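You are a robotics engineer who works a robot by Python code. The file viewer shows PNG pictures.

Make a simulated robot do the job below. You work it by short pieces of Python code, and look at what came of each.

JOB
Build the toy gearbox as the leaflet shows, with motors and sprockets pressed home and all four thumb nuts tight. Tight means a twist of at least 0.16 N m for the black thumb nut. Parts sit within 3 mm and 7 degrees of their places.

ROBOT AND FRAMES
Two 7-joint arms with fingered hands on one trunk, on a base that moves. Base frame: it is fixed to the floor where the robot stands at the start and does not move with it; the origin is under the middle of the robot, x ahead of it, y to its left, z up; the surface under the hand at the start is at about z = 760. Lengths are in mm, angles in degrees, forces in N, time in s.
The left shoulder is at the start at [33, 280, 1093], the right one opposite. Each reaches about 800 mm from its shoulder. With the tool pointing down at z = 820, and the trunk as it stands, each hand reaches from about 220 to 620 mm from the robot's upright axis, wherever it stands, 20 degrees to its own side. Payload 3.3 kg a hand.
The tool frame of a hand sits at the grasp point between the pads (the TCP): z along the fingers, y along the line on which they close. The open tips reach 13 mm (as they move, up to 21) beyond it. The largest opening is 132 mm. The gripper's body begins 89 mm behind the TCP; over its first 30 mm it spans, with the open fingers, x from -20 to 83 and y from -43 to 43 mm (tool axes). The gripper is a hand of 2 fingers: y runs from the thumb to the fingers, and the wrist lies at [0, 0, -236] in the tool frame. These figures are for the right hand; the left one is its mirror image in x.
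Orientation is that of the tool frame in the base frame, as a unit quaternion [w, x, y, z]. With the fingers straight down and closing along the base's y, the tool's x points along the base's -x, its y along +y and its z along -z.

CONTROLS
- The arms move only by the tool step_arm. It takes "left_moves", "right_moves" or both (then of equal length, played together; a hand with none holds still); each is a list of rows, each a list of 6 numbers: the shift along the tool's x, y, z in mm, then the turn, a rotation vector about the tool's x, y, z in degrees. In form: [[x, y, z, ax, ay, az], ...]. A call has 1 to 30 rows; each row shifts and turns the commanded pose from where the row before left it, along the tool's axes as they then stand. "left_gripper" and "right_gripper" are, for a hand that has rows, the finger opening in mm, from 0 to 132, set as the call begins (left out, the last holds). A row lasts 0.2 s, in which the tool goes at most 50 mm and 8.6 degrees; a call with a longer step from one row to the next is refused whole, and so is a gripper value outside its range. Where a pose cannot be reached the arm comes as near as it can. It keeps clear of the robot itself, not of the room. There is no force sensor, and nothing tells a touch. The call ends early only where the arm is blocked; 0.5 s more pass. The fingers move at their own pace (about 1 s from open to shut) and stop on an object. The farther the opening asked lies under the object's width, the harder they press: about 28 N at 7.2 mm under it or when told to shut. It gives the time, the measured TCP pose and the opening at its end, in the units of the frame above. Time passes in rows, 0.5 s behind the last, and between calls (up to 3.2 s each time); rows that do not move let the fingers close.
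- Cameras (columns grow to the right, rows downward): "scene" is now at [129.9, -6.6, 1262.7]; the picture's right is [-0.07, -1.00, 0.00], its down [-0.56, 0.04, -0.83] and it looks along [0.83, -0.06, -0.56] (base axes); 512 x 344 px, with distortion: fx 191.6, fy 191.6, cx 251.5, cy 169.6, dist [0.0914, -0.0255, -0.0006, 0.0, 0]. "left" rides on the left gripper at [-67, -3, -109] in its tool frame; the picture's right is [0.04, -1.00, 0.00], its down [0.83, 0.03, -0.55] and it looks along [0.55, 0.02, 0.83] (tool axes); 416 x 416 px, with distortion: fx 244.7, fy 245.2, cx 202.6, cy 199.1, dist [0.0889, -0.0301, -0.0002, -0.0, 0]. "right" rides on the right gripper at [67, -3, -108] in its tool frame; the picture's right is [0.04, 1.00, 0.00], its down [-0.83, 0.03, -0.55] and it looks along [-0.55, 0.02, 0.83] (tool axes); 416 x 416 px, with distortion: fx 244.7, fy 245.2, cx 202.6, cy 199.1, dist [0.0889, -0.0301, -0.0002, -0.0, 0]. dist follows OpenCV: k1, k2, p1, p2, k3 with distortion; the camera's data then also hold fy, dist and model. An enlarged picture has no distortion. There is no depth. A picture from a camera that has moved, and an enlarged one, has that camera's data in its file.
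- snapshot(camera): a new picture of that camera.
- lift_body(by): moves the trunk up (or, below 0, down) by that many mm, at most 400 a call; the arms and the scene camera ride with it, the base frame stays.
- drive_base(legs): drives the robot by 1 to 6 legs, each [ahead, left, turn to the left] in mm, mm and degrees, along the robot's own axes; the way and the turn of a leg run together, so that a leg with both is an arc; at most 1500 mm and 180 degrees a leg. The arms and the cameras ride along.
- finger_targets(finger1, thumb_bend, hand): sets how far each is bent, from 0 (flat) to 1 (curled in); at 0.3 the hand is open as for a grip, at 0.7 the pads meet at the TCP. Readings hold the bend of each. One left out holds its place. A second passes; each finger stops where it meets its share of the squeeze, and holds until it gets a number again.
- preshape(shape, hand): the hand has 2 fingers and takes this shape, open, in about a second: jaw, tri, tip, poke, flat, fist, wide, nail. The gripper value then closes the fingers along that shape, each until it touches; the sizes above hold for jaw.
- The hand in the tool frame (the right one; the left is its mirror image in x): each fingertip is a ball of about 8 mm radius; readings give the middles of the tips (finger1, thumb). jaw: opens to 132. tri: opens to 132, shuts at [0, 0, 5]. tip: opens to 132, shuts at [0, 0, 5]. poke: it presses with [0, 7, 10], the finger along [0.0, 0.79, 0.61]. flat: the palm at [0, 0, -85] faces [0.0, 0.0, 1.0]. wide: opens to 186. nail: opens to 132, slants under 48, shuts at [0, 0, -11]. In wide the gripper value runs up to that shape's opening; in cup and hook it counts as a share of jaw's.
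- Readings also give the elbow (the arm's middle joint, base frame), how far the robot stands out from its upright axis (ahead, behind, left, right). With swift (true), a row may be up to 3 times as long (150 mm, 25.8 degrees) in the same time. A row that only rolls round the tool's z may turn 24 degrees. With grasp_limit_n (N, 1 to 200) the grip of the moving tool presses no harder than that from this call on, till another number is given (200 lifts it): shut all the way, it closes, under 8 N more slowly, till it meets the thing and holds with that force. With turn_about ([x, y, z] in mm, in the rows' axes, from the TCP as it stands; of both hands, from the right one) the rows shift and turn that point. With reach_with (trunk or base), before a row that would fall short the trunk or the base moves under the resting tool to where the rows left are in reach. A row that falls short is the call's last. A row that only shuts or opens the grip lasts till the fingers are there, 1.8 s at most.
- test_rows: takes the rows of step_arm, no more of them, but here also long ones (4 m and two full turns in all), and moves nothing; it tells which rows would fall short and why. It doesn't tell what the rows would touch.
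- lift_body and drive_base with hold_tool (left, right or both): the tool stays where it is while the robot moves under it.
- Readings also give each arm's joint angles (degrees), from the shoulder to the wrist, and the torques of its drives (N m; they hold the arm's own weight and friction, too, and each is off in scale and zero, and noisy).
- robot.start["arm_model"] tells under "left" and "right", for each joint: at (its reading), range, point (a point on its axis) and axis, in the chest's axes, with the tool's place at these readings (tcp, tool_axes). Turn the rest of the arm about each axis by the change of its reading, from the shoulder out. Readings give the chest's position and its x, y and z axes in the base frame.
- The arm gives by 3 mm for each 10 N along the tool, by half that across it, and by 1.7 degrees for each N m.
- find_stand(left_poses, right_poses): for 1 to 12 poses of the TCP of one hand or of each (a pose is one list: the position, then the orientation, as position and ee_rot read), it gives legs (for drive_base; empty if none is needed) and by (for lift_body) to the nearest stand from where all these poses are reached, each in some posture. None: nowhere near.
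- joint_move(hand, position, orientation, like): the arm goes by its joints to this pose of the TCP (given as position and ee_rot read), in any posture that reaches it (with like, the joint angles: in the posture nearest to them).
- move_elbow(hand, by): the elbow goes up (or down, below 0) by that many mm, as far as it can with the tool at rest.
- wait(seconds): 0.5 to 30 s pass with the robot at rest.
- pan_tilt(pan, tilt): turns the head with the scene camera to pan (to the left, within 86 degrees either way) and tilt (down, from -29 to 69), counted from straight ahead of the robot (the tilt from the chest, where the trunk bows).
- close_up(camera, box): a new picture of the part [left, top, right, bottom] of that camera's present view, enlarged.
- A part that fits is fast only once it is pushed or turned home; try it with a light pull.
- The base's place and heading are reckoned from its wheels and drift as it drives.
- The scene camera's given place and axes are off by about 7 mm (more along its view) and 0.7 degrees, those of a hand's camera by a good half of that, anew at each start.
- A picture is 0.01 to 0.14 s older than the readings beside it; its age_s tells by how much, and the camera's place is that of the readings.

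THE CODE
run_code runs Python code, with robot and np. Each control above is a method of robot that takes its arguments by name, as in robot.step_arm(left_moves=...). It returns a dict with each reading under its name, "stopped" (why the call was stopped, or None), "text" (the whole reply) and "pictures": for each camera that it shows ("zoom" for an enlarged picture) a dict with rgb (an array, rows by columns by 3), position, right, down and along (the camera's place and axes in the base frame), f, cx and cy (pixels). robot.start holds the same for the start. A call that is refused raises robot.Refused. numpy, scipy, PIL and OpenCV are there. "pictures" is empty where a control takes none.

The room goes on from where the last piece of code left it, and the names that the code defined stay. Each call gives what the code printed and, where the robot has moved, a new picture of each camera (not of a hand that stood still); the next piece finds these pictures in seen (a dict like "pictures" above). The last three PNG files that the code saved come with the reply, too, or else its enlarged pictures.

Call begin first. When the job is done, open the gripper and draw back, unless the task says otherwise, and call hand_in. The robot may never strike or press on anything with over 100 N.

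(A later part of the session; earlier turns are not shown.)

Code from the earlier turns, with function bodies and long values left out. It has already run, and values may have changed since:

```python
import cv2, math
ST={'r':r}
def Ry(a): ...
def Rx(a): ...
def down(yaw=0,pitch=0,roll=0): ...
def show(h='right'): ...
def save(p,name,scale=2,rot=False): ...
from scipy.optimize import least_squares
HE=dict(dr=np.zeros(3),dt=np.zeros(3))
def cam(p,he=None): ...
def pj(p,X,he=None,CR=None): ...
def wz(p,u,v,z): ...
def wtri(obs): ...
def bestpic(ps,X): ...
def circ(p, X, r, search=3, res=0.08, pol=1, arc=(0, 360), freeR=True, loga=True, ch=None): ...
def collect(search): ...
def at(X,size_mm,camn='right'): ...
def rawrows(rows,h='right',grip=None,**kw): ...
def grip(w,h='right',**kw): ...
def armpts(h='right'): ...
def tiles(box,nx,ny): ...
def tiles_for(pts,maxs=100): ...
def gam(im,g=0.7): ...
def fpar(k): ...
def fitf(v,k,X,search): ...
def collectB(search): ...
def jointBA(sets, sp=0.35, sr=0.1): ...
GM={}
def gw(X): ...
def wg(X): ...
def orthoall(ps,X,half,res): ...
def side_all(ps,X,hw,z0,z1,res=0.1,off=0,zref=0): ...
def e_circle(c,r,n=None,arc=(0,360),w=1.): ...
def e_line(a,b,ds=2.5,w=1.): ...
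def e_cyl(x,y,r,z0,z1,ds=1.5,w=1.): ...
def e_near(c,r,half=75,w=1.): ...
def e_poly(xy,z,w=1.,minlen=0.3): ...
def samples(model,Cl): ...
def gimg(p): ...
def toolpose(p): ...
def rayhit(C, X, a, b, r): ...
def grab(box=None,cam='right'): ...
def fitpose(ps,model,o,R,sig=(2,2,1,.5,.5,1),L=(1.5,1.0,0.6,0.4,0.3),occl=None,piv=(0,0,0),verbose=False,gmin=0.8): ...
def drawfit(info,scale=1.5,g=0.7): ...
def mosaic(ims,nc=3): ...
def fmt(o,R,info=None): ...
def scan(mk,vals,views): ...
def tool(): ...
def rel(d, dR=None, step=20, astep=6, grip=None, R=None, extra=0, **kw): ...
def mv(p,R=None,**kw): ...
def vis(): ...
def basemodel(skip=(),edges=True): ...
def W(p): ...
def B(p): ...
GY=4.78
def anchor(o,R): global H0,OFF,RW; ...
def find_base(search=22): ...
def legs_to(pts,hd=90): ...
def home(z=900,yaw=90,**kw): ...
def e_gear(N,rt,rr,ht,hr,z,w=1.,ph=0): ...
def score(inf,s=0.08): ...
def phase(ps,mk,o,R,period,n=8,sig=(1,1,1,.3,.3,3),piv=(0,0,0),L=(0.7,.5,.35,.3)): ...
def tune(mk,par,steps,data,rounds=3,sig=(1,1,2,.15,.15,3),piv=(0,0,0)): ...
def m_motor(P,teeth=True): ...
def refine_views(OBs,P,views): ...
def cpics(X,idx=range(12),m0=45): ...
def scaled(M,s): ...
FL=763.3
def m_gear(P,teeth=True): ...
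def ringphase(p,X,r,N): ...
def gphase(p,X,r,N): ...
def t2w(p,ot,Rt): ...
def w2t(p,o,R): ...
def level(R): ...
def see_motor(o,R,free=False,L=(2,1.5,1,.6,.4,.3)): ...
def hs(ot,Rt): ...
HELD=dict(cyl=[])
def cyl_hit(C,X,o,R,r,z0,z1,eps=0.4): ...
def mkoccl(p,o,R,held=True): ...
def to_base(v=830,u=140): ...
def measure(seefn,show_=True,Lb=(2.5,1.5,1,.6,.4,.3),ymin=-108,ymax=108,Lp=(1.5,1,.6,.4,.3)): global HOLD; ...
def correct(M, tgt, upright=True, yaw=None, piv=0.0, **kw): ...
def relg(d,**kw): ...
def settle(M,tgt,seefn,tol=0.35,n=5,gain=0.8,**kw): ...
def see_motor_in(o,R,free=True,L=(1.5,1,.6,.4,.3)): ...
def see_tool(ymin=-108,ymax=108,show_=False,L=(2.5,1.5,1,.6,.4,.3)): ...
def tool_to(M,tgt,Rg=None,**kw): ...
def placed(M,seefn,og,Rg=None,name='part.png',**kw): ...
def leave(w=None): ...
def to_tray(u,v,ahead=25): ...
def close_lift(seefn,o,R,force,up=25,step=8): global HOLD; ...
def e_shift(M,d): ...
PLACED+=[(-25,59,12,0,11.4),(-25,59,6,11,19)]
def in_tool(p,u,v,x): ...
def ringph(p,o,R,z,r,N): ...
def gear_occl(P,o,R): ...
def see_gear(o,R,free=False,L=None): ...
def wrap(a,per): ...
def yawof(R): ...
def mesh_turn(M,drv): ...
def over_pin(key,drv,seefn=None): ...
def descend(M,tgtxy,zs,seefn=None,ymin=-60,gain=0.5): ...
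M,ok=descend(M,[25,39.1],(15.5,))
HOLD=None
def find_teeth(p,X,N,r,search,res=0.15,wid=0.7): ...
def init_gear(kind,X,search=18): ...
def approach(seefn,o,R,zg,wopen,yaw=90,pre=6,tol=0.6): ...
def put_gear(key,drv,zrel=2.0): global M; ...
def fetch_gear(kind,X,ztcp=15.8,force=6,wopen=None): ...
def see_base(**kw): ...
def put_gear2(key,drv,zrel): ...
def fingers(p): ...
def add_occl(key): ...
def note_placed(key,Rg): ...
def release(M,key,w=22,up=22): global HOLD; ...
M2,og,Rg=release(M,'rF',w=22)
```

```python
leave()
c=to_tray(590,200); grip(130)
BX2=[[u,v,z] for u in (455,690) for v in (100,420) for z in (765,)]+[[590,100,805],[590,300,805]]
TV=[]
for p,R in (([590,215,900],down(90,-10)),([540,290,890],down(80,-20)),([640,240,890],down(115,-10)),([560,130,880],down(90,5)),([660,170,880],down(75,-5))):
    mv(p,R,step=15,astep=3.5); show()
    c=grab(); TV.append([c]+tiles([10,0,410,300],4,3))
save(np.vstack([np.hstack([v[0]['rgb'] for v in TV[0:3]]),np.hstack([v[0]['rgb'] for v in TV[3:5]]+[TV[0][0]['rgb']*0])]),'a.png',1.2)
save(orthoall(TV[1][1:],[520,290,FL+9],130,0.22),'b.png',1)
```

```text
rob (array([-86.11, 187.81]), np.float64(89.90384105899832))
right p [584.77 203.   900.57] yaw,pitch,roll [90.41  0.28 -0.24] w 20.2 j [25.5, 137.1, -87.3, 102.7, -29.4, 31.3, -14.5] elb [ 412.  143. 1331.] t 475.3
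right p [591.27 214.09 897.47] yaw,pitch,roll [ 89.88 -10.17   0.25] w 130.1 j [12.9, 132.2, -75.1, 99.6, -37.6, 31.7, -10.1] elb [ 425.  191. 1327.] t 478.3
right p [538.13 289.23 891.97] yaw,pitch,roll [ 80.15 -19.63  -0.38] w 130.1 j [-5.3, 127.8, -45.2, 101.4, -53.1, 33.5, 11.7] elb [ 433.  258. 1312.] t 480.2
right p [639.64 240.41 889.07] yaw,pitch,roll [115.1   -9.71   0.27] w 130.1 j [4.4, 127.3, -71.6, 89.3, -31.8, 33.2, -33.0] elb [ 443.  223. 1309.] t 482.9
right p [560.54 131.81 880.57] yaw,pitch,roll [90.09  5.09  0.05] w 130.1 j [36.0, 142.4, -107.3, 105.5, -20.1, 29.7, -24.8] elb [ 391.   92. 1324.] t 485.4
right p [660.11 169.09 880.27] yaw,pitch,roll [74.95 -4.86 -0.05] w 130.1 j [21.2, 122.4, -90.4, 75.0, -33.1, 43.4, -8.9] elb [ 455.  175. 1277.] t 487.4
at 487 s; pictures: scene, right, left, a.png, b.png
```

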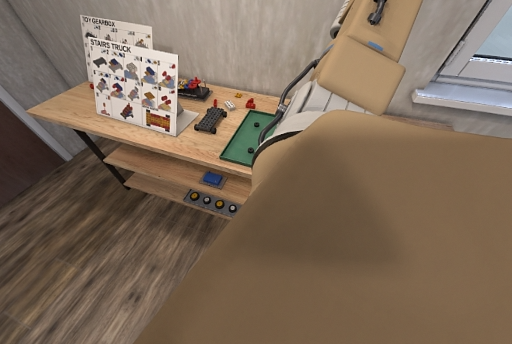

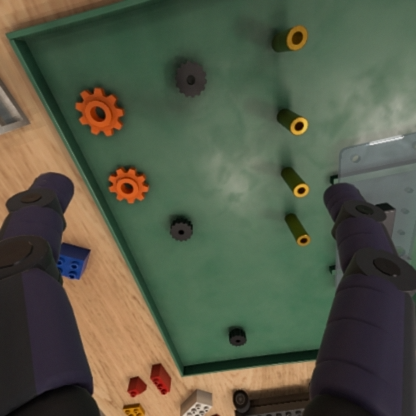

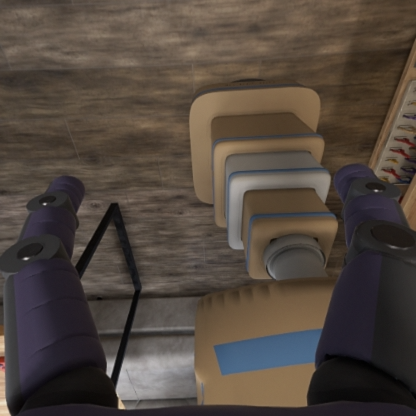

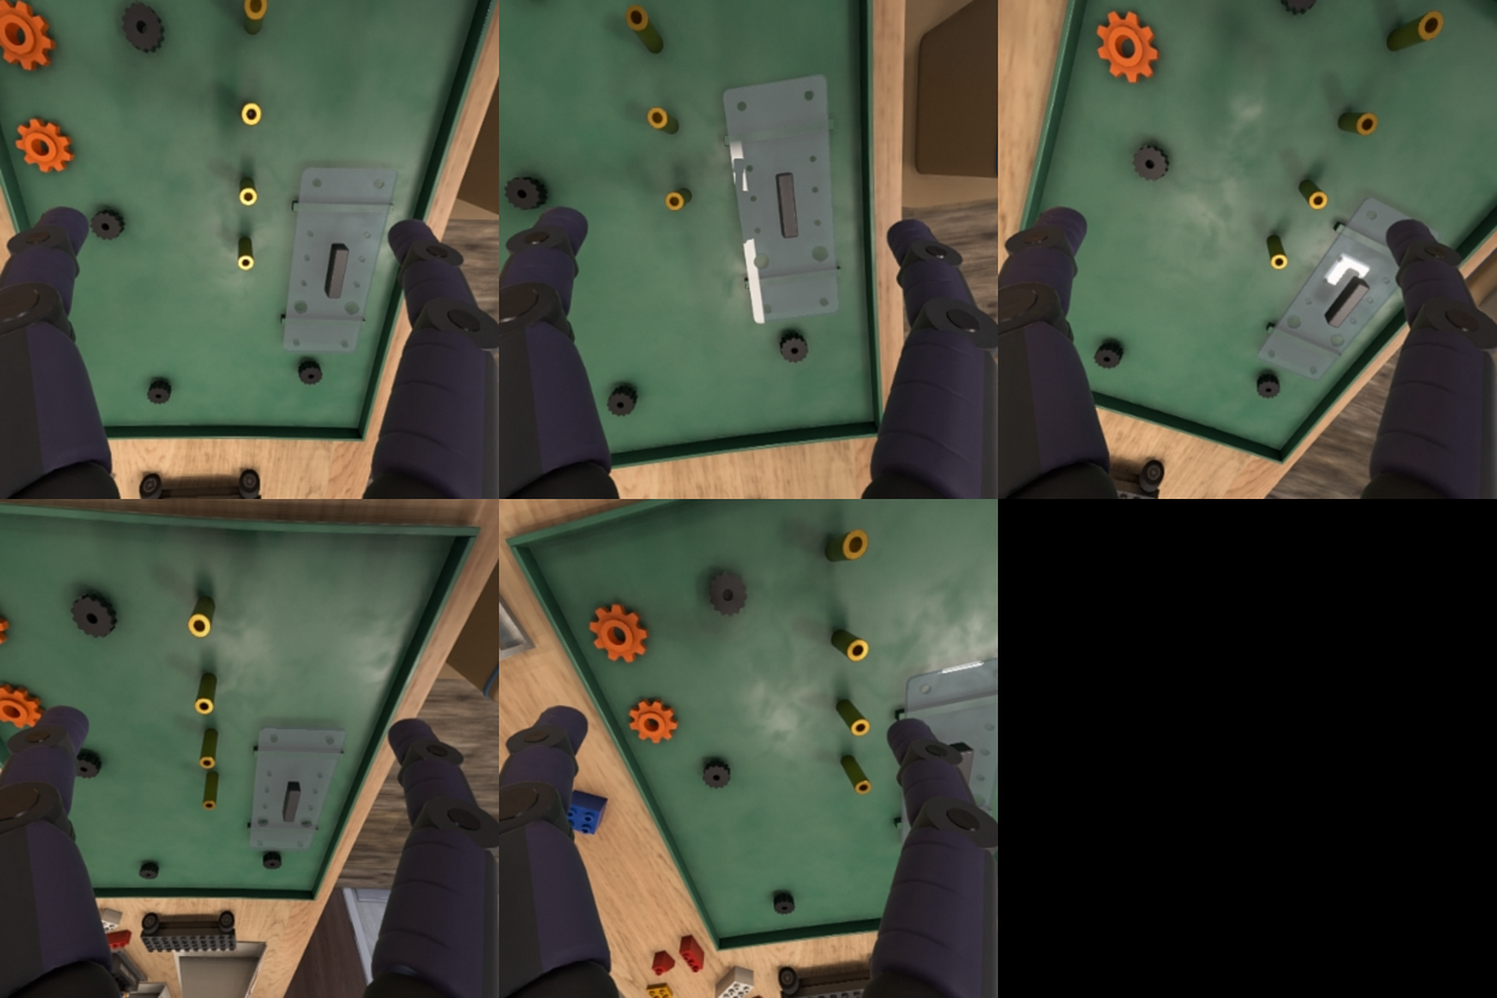

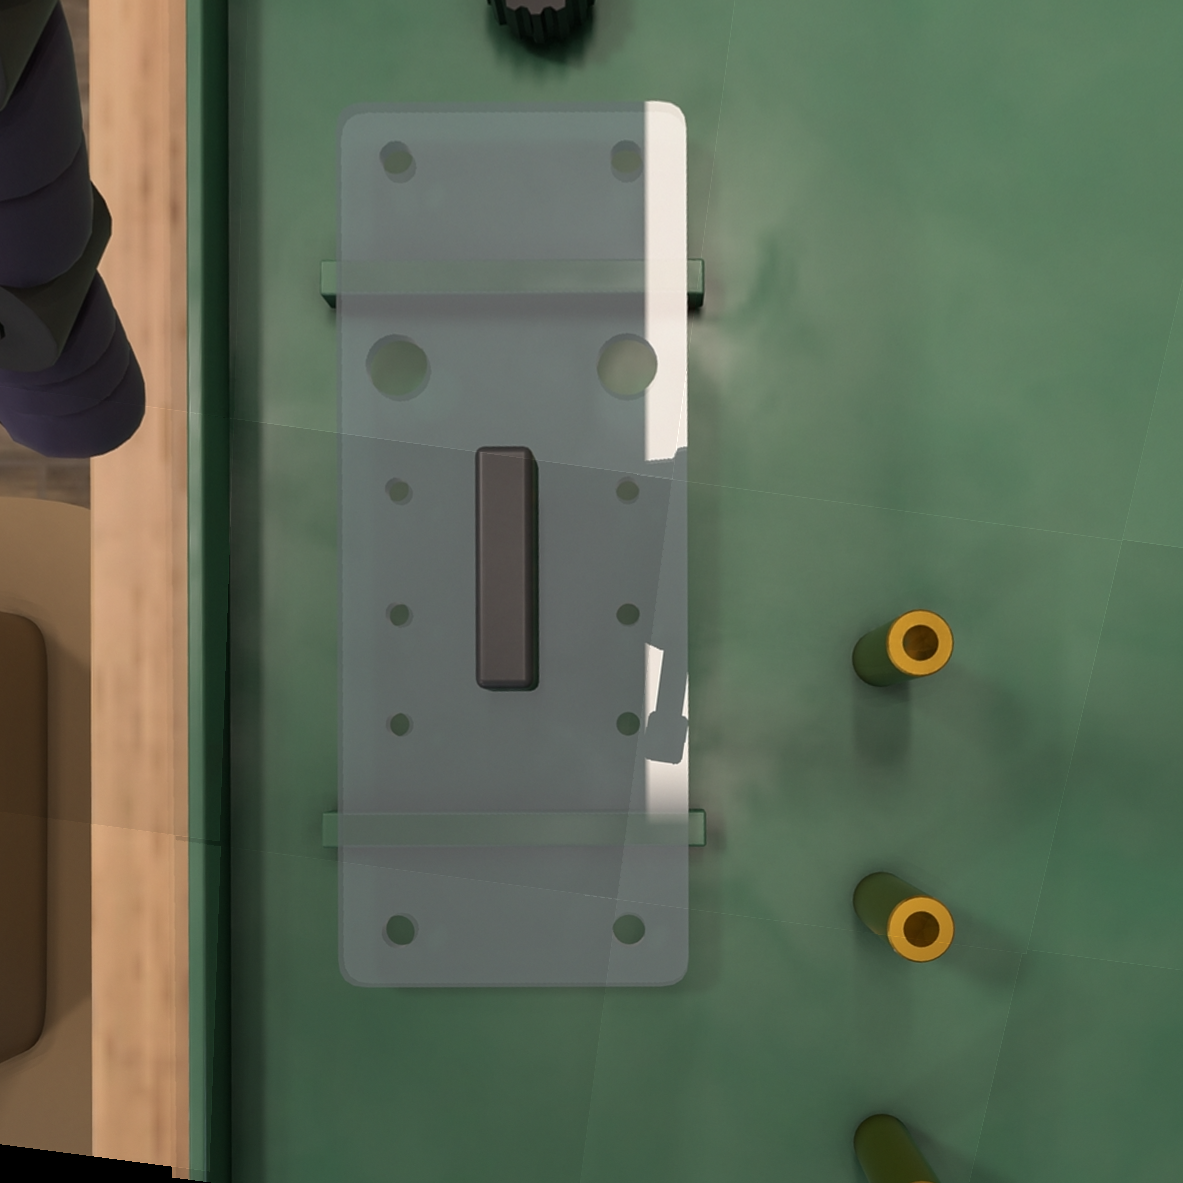

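```python
v0=TV[0][0]; v4=TV[4][0]
def px(u,v,ox=0,oy=0): return ((u-ox+.5)/1.2-.5,(v-oy+.5)/1.2-.5)
TF={}
for k,a,b in (('s0',(255,7),(855,544)),('s1',(251,114),(857,649)),('s2',(248,196),(860,727)),('s3',(246,262),(863,787)),('n0',(142,26),(728,594)),('n1',(105,226),(716,776)),('n2',(158,393),(783,905)),('k0',(15,34),(619,635)),('k1',(42,147),(652,724))):
    TF[k],e=wtri([(v0,*px(*a)),(v4,*px(*b,499,499))]); print(k,TF[k],e)
TF['n3']=wz(v0,*px(310,375),777.2)
TR=dict(s=3.4,n=3.3,k=6.0)
def collectT(search):
    OB=[]
    for k in TF:
        out=[]
        for i,v in enumerate(TV):
            p,m=bestpic(v[1:],TF[k]); C,_=cam(p)
            if m<15 or any(rayhit(C,TF[k][None],a,b,r_+3)[0] for a,b,r_ in fingers(p)): out.append('--');continue
            X,rr,q=circ(p,TF[k],TR[k[0]],search,res=0.1)
            if q>0.75 and abs(rr-TR[k[0]])<.4: OB.append((k,i,p,pj(p,X)))
            out.append(f'{rr:.2f}/{q:.1f}')
        print(k,*out)
    return OB
def ba_fixed(OBs,P,views):
    ks=sorted({o[0] for o in OBs}); G=[cam(v[0],HE) for v in views]; n=3*len(ks)
    def f(x):
        PX=x[:n].reshape(-1,3); pv=x[n:].reshape(-1,6); CR=[(C+t[:3],cv2.Rodrigues(np.radians(t[3:]))[0]@R) for (C,R),t in zip(G,pv)]
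        return np.concatenate([(pj(p,PX[ks.index(k)],CR=CR[i])-uv)/0.2 for k,i,p,uv in OBs]+[(pv/[.7,.7,.7,.1,.1,.1]).ravel()])
    s=least_squares(f,np.r_[np.concatenate([P[k] for k in ks]),np.zeros(6*len(views))],loss='soft_l1',f_scale=2)
    for j,k in enumerate(ks): P[k]=s.x[3*j:3*j+3]
    for v,(C,R),t in zip(views,G,s.x[n:].reshape(-1,6)):
        for p in v: p['C']=C+t[:3];p['Rc']=cv2.Rodrigues(np.radians(t[3:]))[0]@R
    print('rms',np.sqrt((s.fun[:2*len(OBs)]**2).mean())*.2); print(P)
OBT=collectT(3); ba_fixed(OBT,TF,TV); OBT=collectT(1); ba_fixed(OBT,TF,TV)
ims=[side_all(TV[3][1:],TF['s1'],9,-5,48,0.08,0,FL),side_all(TV[3][1:],TF['s1'],9,-5,48,0.08,6,FL),side_all(TV[4][1:],TF['k1'],22,-18,35,0.08,0,FL),side_all(TV[3][1:],TF['n2'],15,-18,35,0.08,12,FL)]
save(np.hstack(ims),'a.png',1)
save(np.hstack([gam(orthoall(TV[4][1:],TF['k0']+[0,0,dz],22,0.07)) for dz in (0,-4)]),'b.png',1)
```

```text
s0 [584.75 110.62 797.18] [1.36, 1.36]
s1 [584.65 166.2  797.15] [1.11, 1.11]
s2 [584.73 221.77 799.05] [0.73, 0.73]
s3 [584.29 277.84 798.59] [0.54, 0.54]
n0 [657.96 118.13 771.76] [0.72, 0.72]
n1 [705.8  260.21 770.84] [0.89, 0.89]
n2 [676.37 461.34 770.59] [0.41, 0.41]
k0 [739.64 126.88 771.32] [1.37, 1.37]
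k1 [744.36 198.15 767.03] [0.31, 0.31]
s0 3.52/1.0 -- 3.52/1.0 3.50/1.0 3.53/1.0
s1 3.44/0.8 3.52/1.0 3.50/1.0 3.41/1.0 3.46/1.0
s2 3.41/1.0 3.48/1.0 3.42/1.0 3.38/1.0 3.41/1.0
s3 3.36/1.0 3.48/1.0 3.37/1.0 3.36/1.0 3.40/1.0
n0 3.41/1.0 -- -- 3.38/1.0 3.41/1.0
n1 3.32/1.0 3.37/1.0 3.35/1.0 3.14/0.2 3.29/1.0
n2 -- -- 2.93/0.2 -- --
k0 6.26/0.9 -- -- -- 6.27/1.0
k1 6.34/1.0 -- 6.37/1.0 6.05/0.3 6.36/1.0
n3 -- 3.18/1.0 -- -- --
rms 0.037058732022889194
{'s0': array([585.59, 111.02, 802.09]), 's1': array([585.47, 166.1 , 802.09]), 's2': array([585.31, 221.2 , 802.05]), 's3': array([585.17, 276.31, 802.04]), 'n0': array([657.82, 119.02, 776.65]), 'n1': array([704.11, 258.51, 776.54]), 'n2': array([676.37, 461.34, 770.59]), 'k0': array([739.4 , 127.16, 774.6 ]), 'k1': array([742.  , 196.75, 774.6 ]), 'n3': array([527.81, 305.92, 945.24])}
s0 3.44/1.0 -- 3.43/1.0 3.40/1.0 3.43/1.0
s1 3.35/0.8 3.43/1.0 3.42/1.0 3.31/1.0 3.38/1.0
s2 3.36/1.0 3.42/1.0 3.38/1.0 3.32/1.0 3.36/1.0
s3 3.31/1.0 3.41/1.0 3.32/1.0 3.29/1.0 3.33/1.0
n0 3.34/1.0 -- -- 3.30/1.0 3.33/1.0
n1 3.24/1.0 3.29/1.0 3.29/1.0 3.18/1.0 3.21/1.0
n2 -- -- 3.11/0.3 -- --
k0 6.19/0.9 -- -- -- 6.17/1.0
k1 6.16/1.0 -- 6.19/1.0 -- 6.14/1.0
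n3 -- 3.65/0.5 -- -- --
rms 0.04232642278611458
{'s0': array([585.59, 111.02, 802.07]), 's1': array([585.45, 166.12, 802.06]), 's2': array([585.31, 221.21, 802.03]), 's3': array([585.17, 276.33, 802.01]), 'n0': array([657.84, 119.03, 776.62]), 'n1': array([704.11, 258.51, 776.52]), 'n2': array([676.37, 461.34, 770.59]), 'k0': array([739.42, 127.17, 774.56]), 'k1': array([742.01, 196.77, 774.55]), 'n3': array([527.81, 305.92, 945.24])}
at 487 s; pictures: a.png, b.png
```

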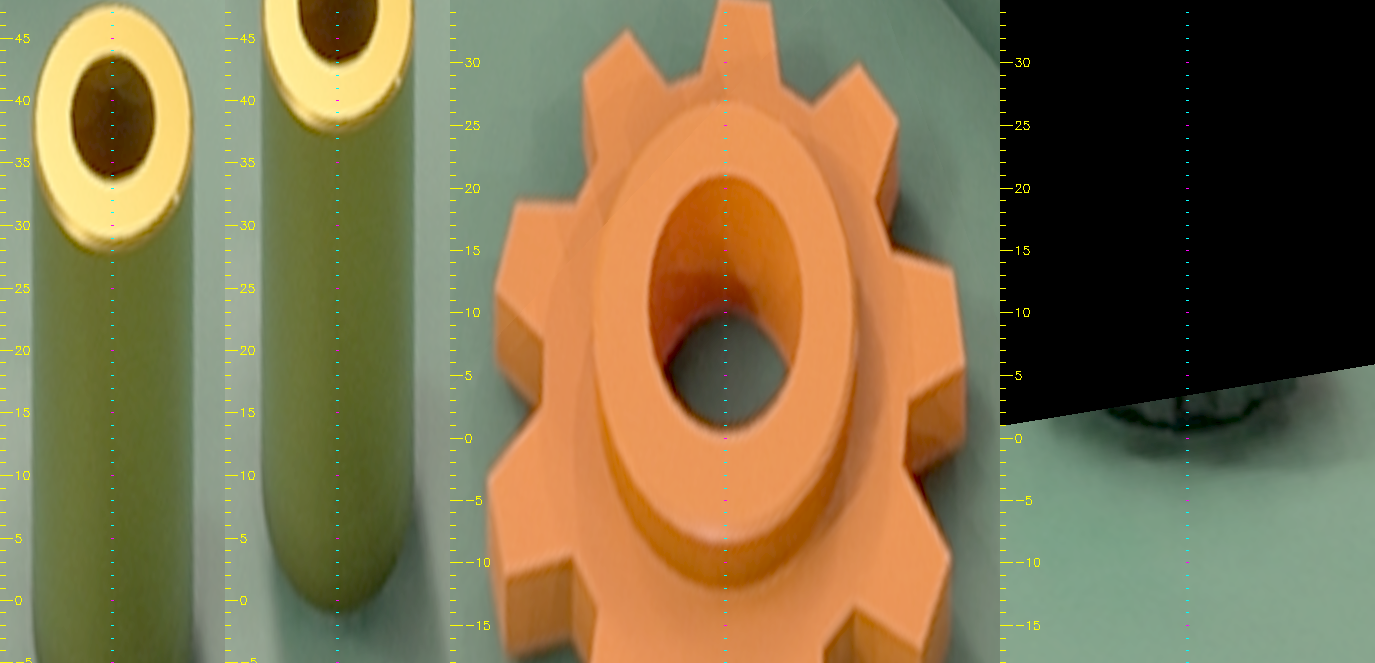

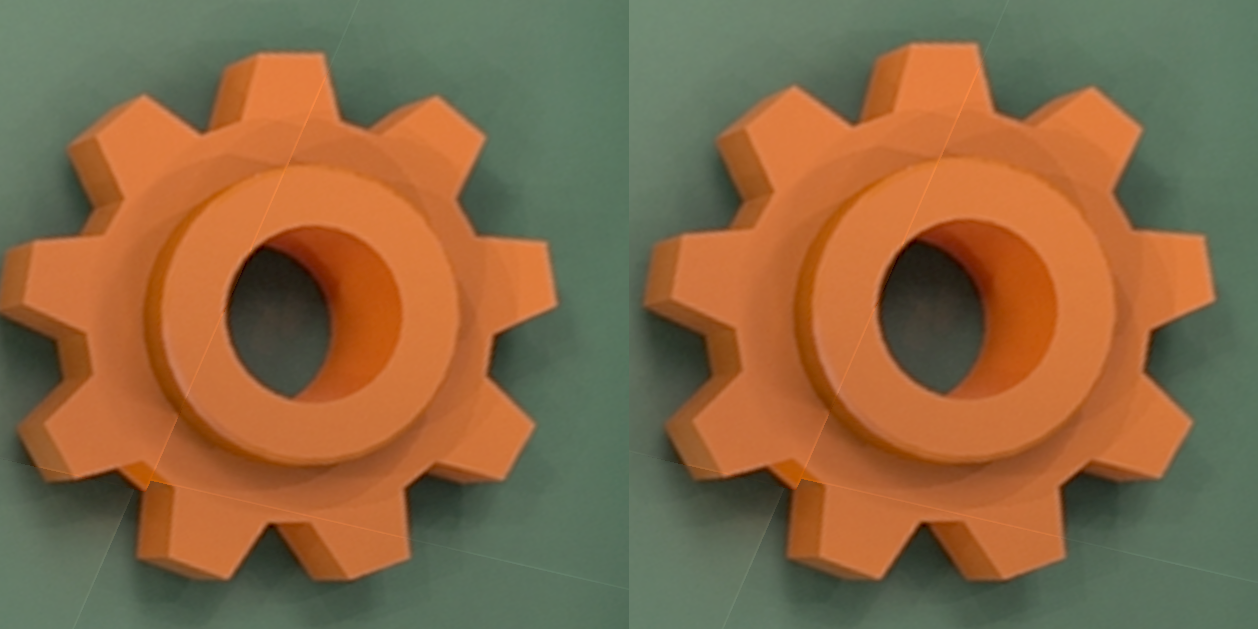

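```python
def m_sp(P):
    H=39.45
    return [e_circle([0,0,H],P['ri'],36),e_circle([0,0,H],P['rt'],40,w=.7),e_near([0,0,P['zc']],P['ro'],70,w=.7),e_near([0,0,P['zb']],P['ro'],70,w=1.5),e_cyl(0,0,P['ro'],2,H-2,1.0)]
def tpics(X,m0=30,idx=range(5)):
    out=[]
    for i in idx:
        p,m=bestpic(TV[i][1:],X)
        if m>m0: out.append(p)
    return out
PS=dict(ri=3.38,rt=6.1,zc=39.0,ro=6.45,zb=0.4)
data=[[tpics(TF[k]-[0,0,18]),TF[k]-[0,0,39.45],np.eye(3)] for k in ('s1','s2','s3')]
PS=tune(m_sp,PS,dict(ro=.04,zb=.15,rt=.06,zc=.12,ri=.03),data,rounds=2,sig=(.2,.2,.1,.02,.02,.1),piv=(0,0,39))
SPM=m_sp(PS); ZG={'s':33.0}
def see_sp(o,R,free=False,L=(2,1.5,1,.6,.4,.3)):
    p=at(o+R@[0,0,22],46); piv=np.array([0,0,ZG['s']])
    if not free:
        top=o+[0,0,39.45]; Xo,rr,q=circ(p,top,3.38,4,res=0.08)
        if q>.6: o=o+Xo-top
        o1,R1,inf=fitpose([p],SPM,o,np.eye(3),sig=(2,2,2,.12,.12,.01),piv=piv,L=L)
        return p,o1,R1,inf
    best=None
    for tx,ty in [(0,0),(3,0),(-3,0),(0,3),(0,-3),(6,0),(-6,0),(0,6),(0,-6),(10,0),(-10,0)]:
        Rs=Rx(tx)@Ry(ty)@R; os_=o+R@piv-Rs@piv
        o1,R1,inf=fitpose([p],SPM,os_,Rs,sig=(1.5,1,.25,5,5,.01),piv=piv,L=L)
        bot=inf['mask'][inf['ids']==3].mean() if (inf['ids']==3).any() else 1
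        sc=score(inf)/inf['n']+.2*bot
        if best is None or sc>best[0]: best=(sc,o1,R1,inf)
        if best[0]>.72: break
    return (p,)+best[1:]
def fetch_sp(X,drive=True):
    if drive: to_tray(*X)
    top=np.array([X[0],X[1],FL+39.4]); p=at(top,70); Xo,rr,q=circ(p,top,3.38,18,res=0.12); print('found',Xo,rr,q); assert q>.7 and abs(rr-3.38)<.3
    o=Xo-[0,0,39.45]
    mv(o+[0,0,68],down(90),grip=28,extra=2)
    p,o,R,inf=see_sp(o,np.eye(3)); print(fmt(o,R,inf))
    o,R=approach(see_sp,o,R,ZG['s'],28,pre=6,tol=0.45)
    q=close_lift(see_sp,o,R,10,up=15,step=5)
    HELD['cyl']=[(6.5,0,39.5)]
    assert q>.5 and ST['r']['right_grip_width']>5,'pick failed'
home(grip=28)
fetch_sp((585,276))
```

```text
{'ri': 3.38, 'rt': 6.13, 'zc': 38.82, 'ro': 6.41, 'zb': 0.25} 0.697
rob (array([-95.01, 249.66]), np.float64(90.10384105899833))
right p [586.18 265.47 897.67] yaw,pitch,roll [90.15 -0.24 -0.28] w 28.1 j [25.0, 136.4, -87.4, 101.7, -29.3, 31.6, -14.4] elb [ 411.  207. 1331.] t 490.3
found [584.49 276.16 802.7 ] 3.3803149708062588 1.0
o [583.58 276.3  765.03] yaw -0.00 tilt(x,y) -0.01 0.02 n 194/198 rms 0.043 sd [0.03 0.23 0.48 0.1  0.08 0.01]
  err [ 0.79 -0.41 -6.29] 196/198
  err [ 0.42 -0.58  0.01] 194/198
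  err [ 0.23 -0.24 -0.52] 195/198
  err [-0.14 -0.19  0.61] 193/198
  w 9.3 [[0.1, 12.7, 5.1], [0.4, -12.7, 4.0]]
  in tool [-0.36 -0.58 36.89] lean(x,y) -1.17 0.77 162/164
  in tool [-0.49 -0.55 36.86] lean(x,y) -0.98 0.64 161/164 9.4
at 497 s; pictures: scene, right, left, pick.png
```

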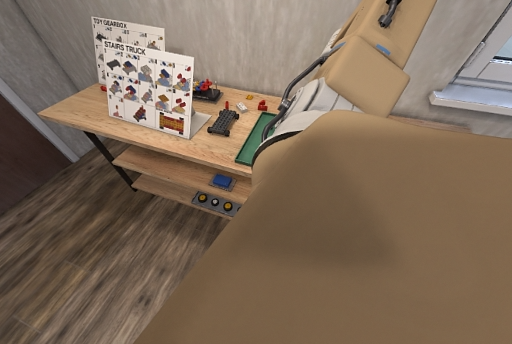

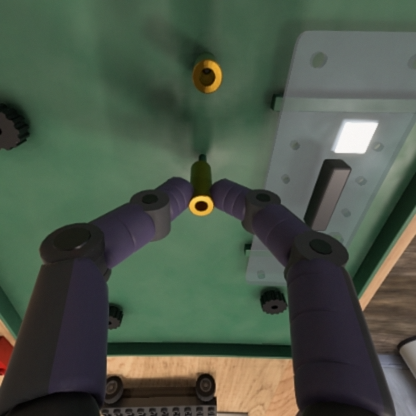

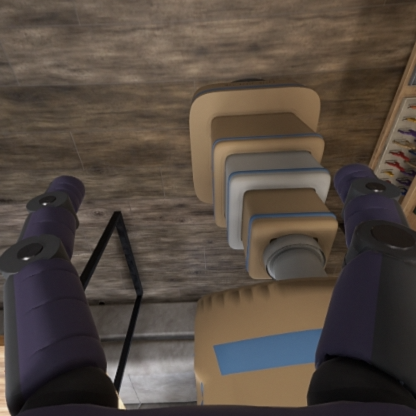

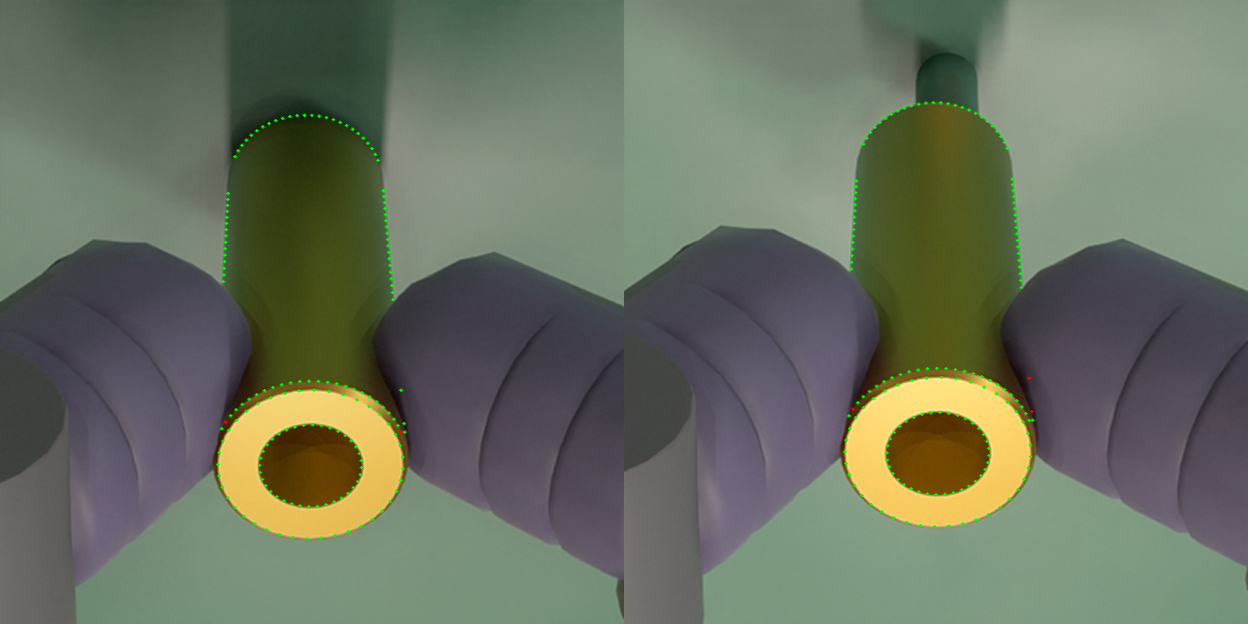

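```python
def check_hold(seefn,name='part.png'):
    global HOLD
    o,R=t2w(grab(),*HOLD); p,o,R,inf=seefn(o,R,True); HOLD=w2t(p,o,R); print(' ',hs(*HOLD),f"{inf['inl']}/{inf['n']}",ST['r']['right_grip_width'])
    if name: save(drawfit(inf,1.5)[0],name,1)
    return o,R
rel([0,0,28],step=5); check_hold(see_sp)
save(side_all([at([584,276,780],70)],np.array([584,276,0]),12,-5,60,0.12,0,FL),'a.png',1)
```

```text
in tool [-0.55 -0.57 36.82] lean(x,y) -0.92 0.67 160/164 9.4
at 499 s; pictures: scene, right, part.png, a.png
```

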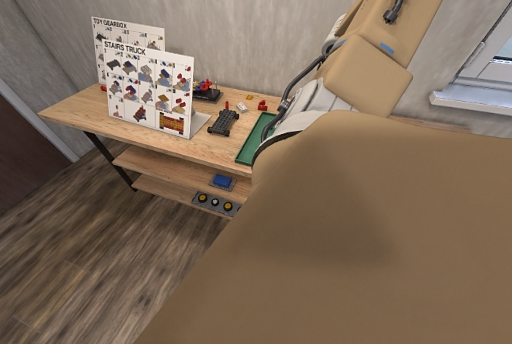

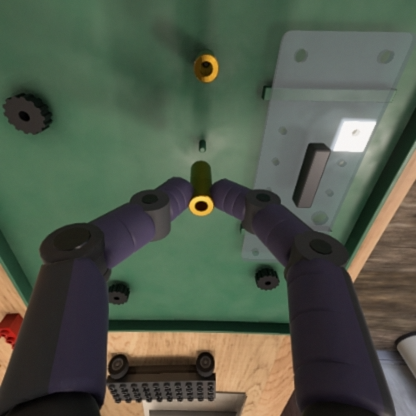

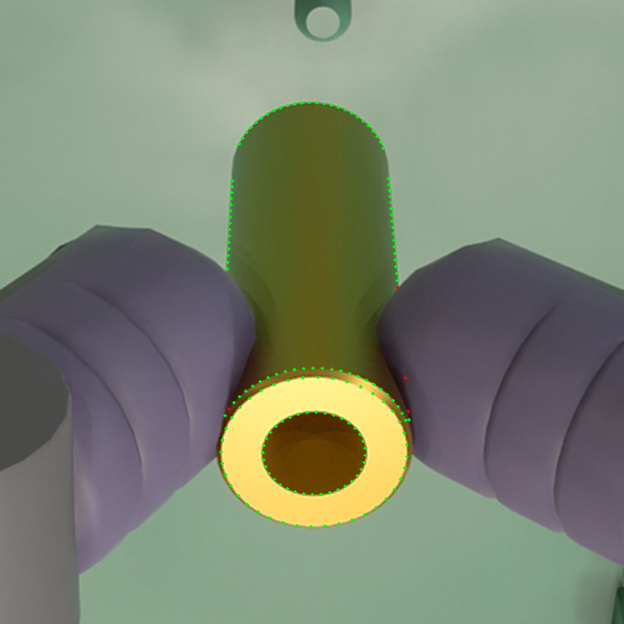

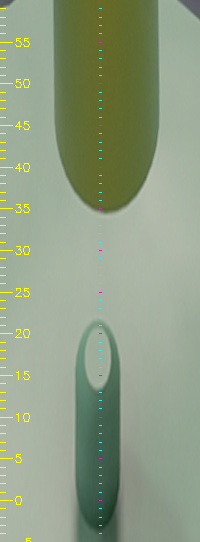

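```python
EXTRA=[e_line([s*55.6,-100,-20],[s*55.6,100,-20],5,.5) for s in (1,-1)]+[e_line([-50,-107.1,-20],[50,-107.1,-20],4,.7)]
PLACED.append((0,0,0.1,0,0.1))
_mk=mkoccl
def mkoccl(p,o,R,held=True):
    f=_mk(p,o,R,held)
    def g(C,X):
        c=(C-o)@R; x=(X-o)@R; d=x-c; lo=np.zeros(len(x)); hi=np.full(len(x),1.)-0.5/np.linalg.norm(d,axis=1)
        for k,(a,b) in enumerate(((-41.8,41.8),(-95.8,95.8),(-20,-0.2))):
            with np.errstate(divide='ignore',invalid='ignore'): t1=(a-c[k])/d[:,k];t2=(b-c[k])/d[:,k]
            lo=np.maximum(lo,np.minimum(t1,t2));hi=np.minimum(hi,np.maximum(t1,t2))
        return f(C,X)|(hi>lo)
    return g
rel([0,0,40]); to_base(v=842)
c=grab(); save(c,'a.png',2)
mv(gw([25,70,112]),down(90+GY)); c2=grab(); show(); save(c2,'b.png',2)
```

```text
rob (array([142.21, 843.93]), np.float64(90.30384105899833))
o [819.38 891.5  787.66] yaw 4.93 tilt(x,y) -0.02 0.06 n 339/465 rms 0.070 sd [0.03 0.03 0.09 0.04 0.06 0.02]
anchor shift [-1.12 -2.2  -1.44] 0.15
(array([143.2 , 847.87]), np.float64(90.15591703047664))
right p [810.36 857.87 900.01] yaw,pitch,roll [89.64  0.26  0.02] w 9.4 j [25.5, 137.1, -87.8, 103.1, -28.9, 31.3, -13.7] elb [ 638.  800. 1332.] t 504.9
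right p [841.22 966.03 900.71] yaw,pitch,roll [94.63 -0.    0.  ] w 9.4 j [10.6, 127.3, -64.6, 90.8, -35.3, 36.1, -10.2] elb [ 667.  862. 1309.] t 506.8
at 507 s; pictures: scene, right, left, a.png, b.png
```

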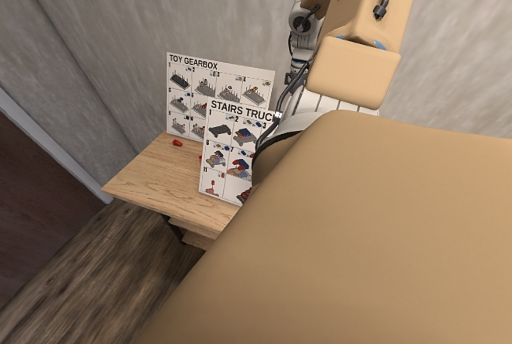

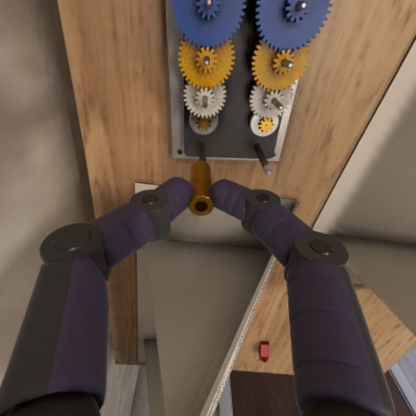

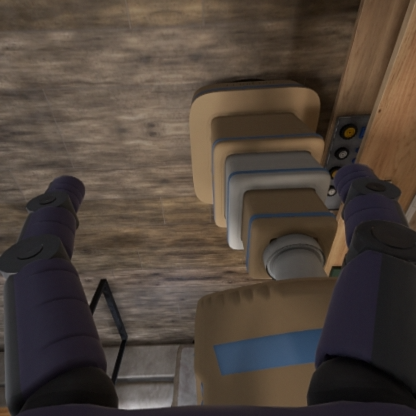

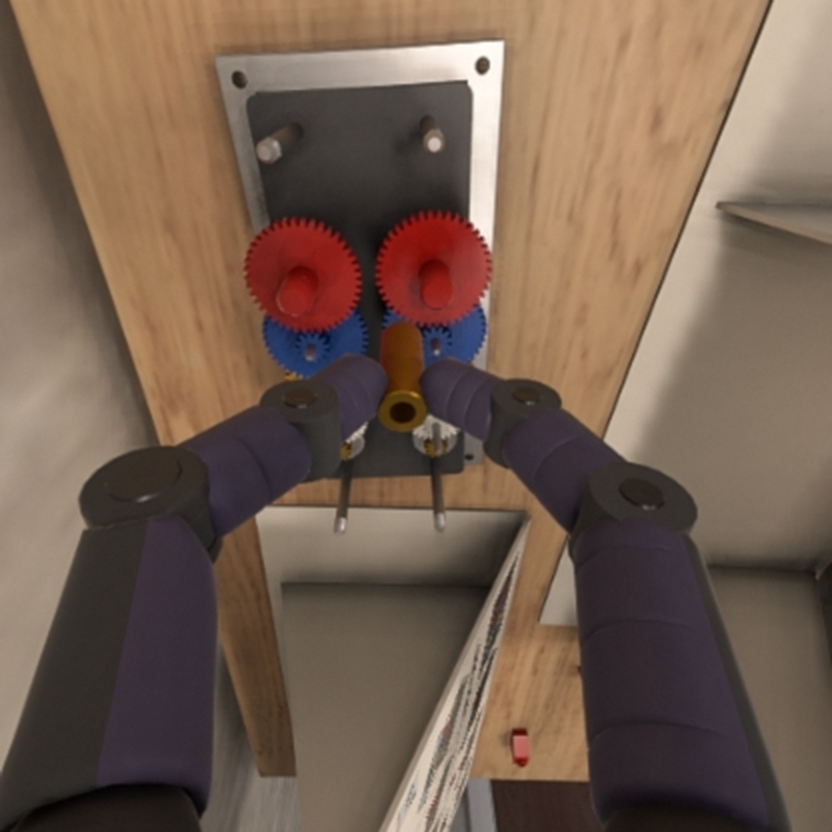

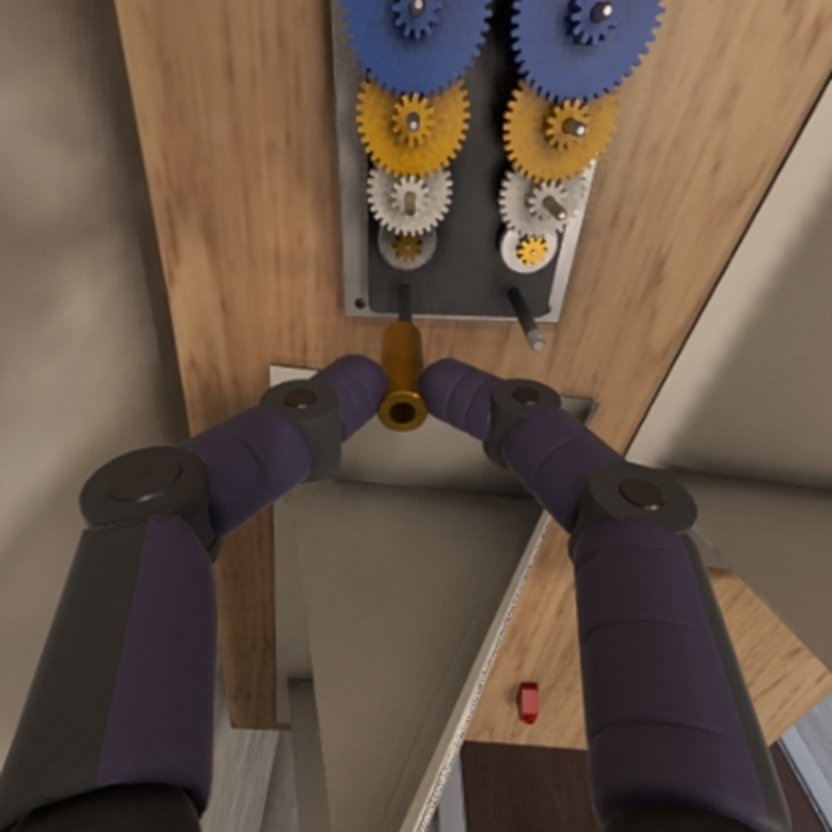

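```python
print(wtri([(c,264.5,255.5),(c2,299,199)]),wtri([(c,128,253),(c2,135,182)]),wz(c,270,312,760),wz(c2,313,232,760))
def over_post(key,seefn,ymin=None):
    T_=GM[key]; ymin=T_[1]-95 if ymin is None else ymin
    mv(gw([T_[0],T_[1],T_[2]+18+HOLD[0][2]]),down(90+GY)); M=measure(seefn,show_=False,ymin=ymin)
    correct(M,T_+[0,0,9],step=8); M=measure(seefn,show_=False,ymin=ymin)
    correct(M,T_+[0,0,3],step=4,upright=np.degrees(np.linalg.norm(M['Rg'][:2,2]))>.8); M=measure(seefn,ymin=ymin)
    return settle(M,T_+[0,0,1.5],seefn,tol=0.5,ymin=ymin)
SHOWB=True
M=over_post('pF1',see_sp)
```

```text
(array([ 717.4 , 1040.36,  766.6 ]), [0.71, 0.71]) (array([ 905.95, 1042.04,  764.16]), [0.33, 0.33]) [ 683.96 1181.74  760.  ] [ 678.01 1092.91  760.  ]
part [25.44 85.29 70.17] lean [-0.63  1.28] yaw 0.3 | tcp [ 24.84  84.74 106.96] | hold [-0.59 -0.61 36.79] | fit 267/379 148/158 db [-0.18 -0.69  1.02] w 9.4
part [24.75 84.57 60.33] lean [-0.09  0.22] yaw 0.1 | tcp [24.52 83.35 97.08] | hold [-0.56 -0.62 36.76] | fit 248/353 150/158 db [ 0.05 -0.13  0.49] w 9.4
part [25.7  83.19 54.01] lean [-0.06  0.22] yaw 0.0 | tcp [25.49 81.98 90.73] | hold [-0.56 -0.61 36.73] | fit 270/371 151/158 db [ 0.06  0.41 -0.1 ] w 9.4
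part [25.25 83.67 53.19] lean [-0.73  0.19] yaw 0.0 | tcp [24.85 82.39 89.87] | hold [-0.61 -0.8  36.69] | fit 278/381 150/160 db [-0.72  1.08  1.51] w 9.9
at 510 s; pictures: scene, right, base.png, part.png
```

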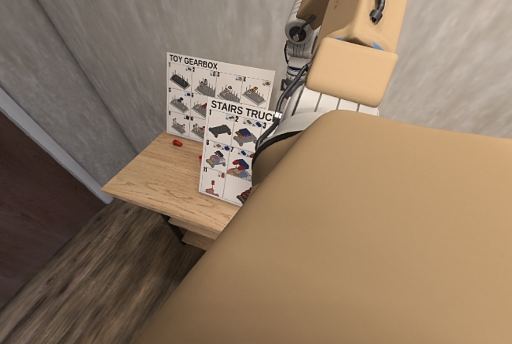

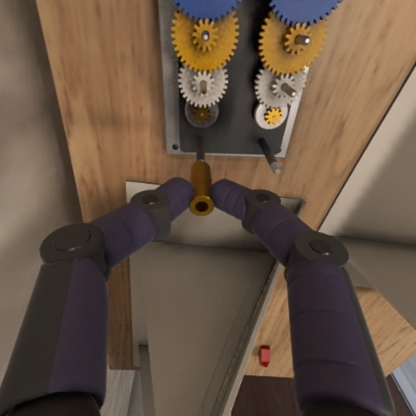

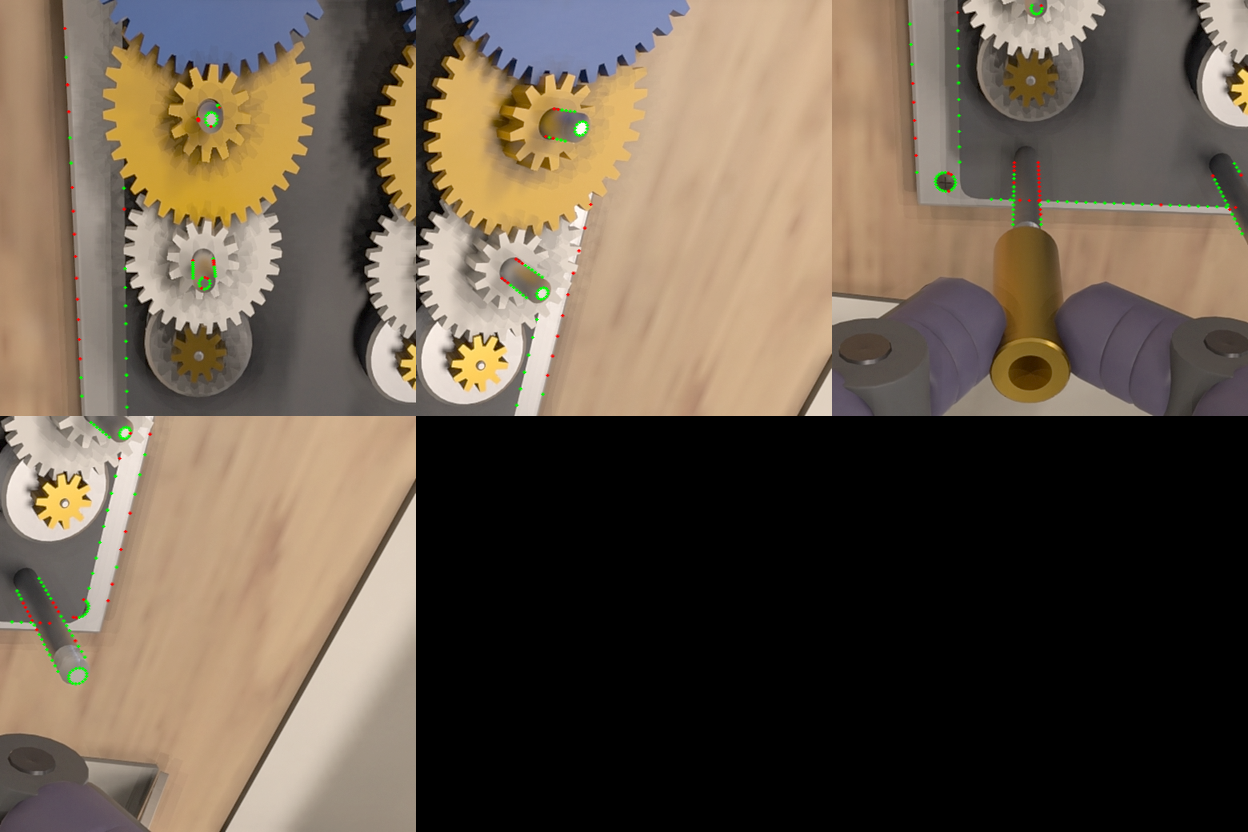

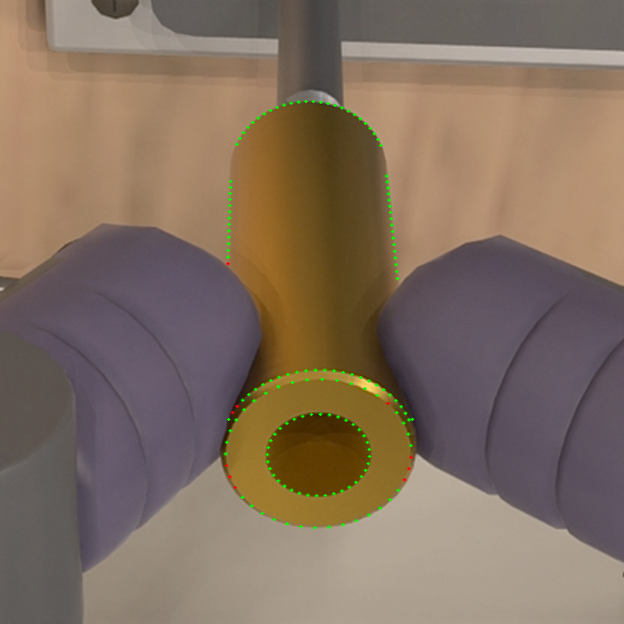

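```python
SHOWB=False
def descend2(M,xy,zs,seefn,ymin,gain=0.5,lean=4.5):
    for z in zs:
        h0=HOLD[0].copy(); e=np.array(xy)-M['og'][:2]
        relg([gain*e[0],gain*e[1],z-M['og'][2]],step=2.5 if M['og'][2]>46 else 5); M=measure(seefn,ymin=ymin,show_=(z==zs[-1]))
        if np.degrees(np.linalg.norm(M['Rg'][:2,2]))>lean or abs(HOLD[0][2]-h0[2])>1 or M['og'][2]-z>1.8 or M['ip']['inl']<.4*M['ip']['n']:
            print('HALT'); save(drawfit(M['ip'],1.5)[0],'part.png',1); return M,False
    return M,True
def see_sp_placed(o,R,free=False):
    p=at(o+[0,0,25],50); o1,R1,inf=fitpose([p],SPM,o,R,sig=(1,1,2,1,1,.01),piv=(0,0,39),L=(2,1.5,1,.6,.4,.3),occl=lambda C,X:cyl_hit(C,X,o,R,3.3,39,52)); return p,o1,R1,inf
def finish_sp(M,key):
    global HOLD
    xy=GM[key][:2]; ymin=xy[1]-95
    M,ok=descend2(M,xy,(48,42,33,22 if xy[1]>0 else 12),see_sp,ymin)
    if not ok: return M
    grip(24); HOLD=None; relg([0,0,88-M['tg'][2]],step=8)
    PLACED.append((xy[0],xy[1],6.5,0,39.4))
    M2=see_tool(ymin); placed(M2,see_sp_placed,[xy[0],xy[1],0]); return M2
M=finish_sp(M,'pF1')
```

```text
part [25.6  84.   48.31] lean [-0.63 -0.01] yaw -0.0 | tcp [25.26 82.6  84.96] | hold [-0.75 -0.73 36.67] | fit 284/394 151/159 db [-0.14  0.08  0.43] w 9.9
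part [25.3  83.92 41.39] lean [-0.81  0.28] yaw 0.0 | tcp [24.84 82.71 78.  ] | hold [-0.58 -0.82 36.62] | fit 276/378 152/160 db [-0.58  0.08  0.14] w 9.9
part [25.26 84.67 33.15] lean [-0.78  0.42] yaw 0.0 | tcp [24.83 83.56 69.72] | hold [-0.46 -0.8  36.57] | fit 287/379 155/160 db [0.08 0.12 0.72] w 9.9
part [25.15 84.43 22.01] lean [-0.87  0.42] yaw 0.0 | tcp [24.68 83.3  58.54] | hold [-0.43 -0.88 36.53] | fit 312/403 155/160 db [-0.46 -0.88  1.22] w 9.9
placed [25.39 84.06  0.83] lean [-0.01 -0.07] yaw 0.0 fit 152/171 | tcp [24.72 83.29 88.54] base 261/355
at 516 s; pictures: scene, right, part.png
```

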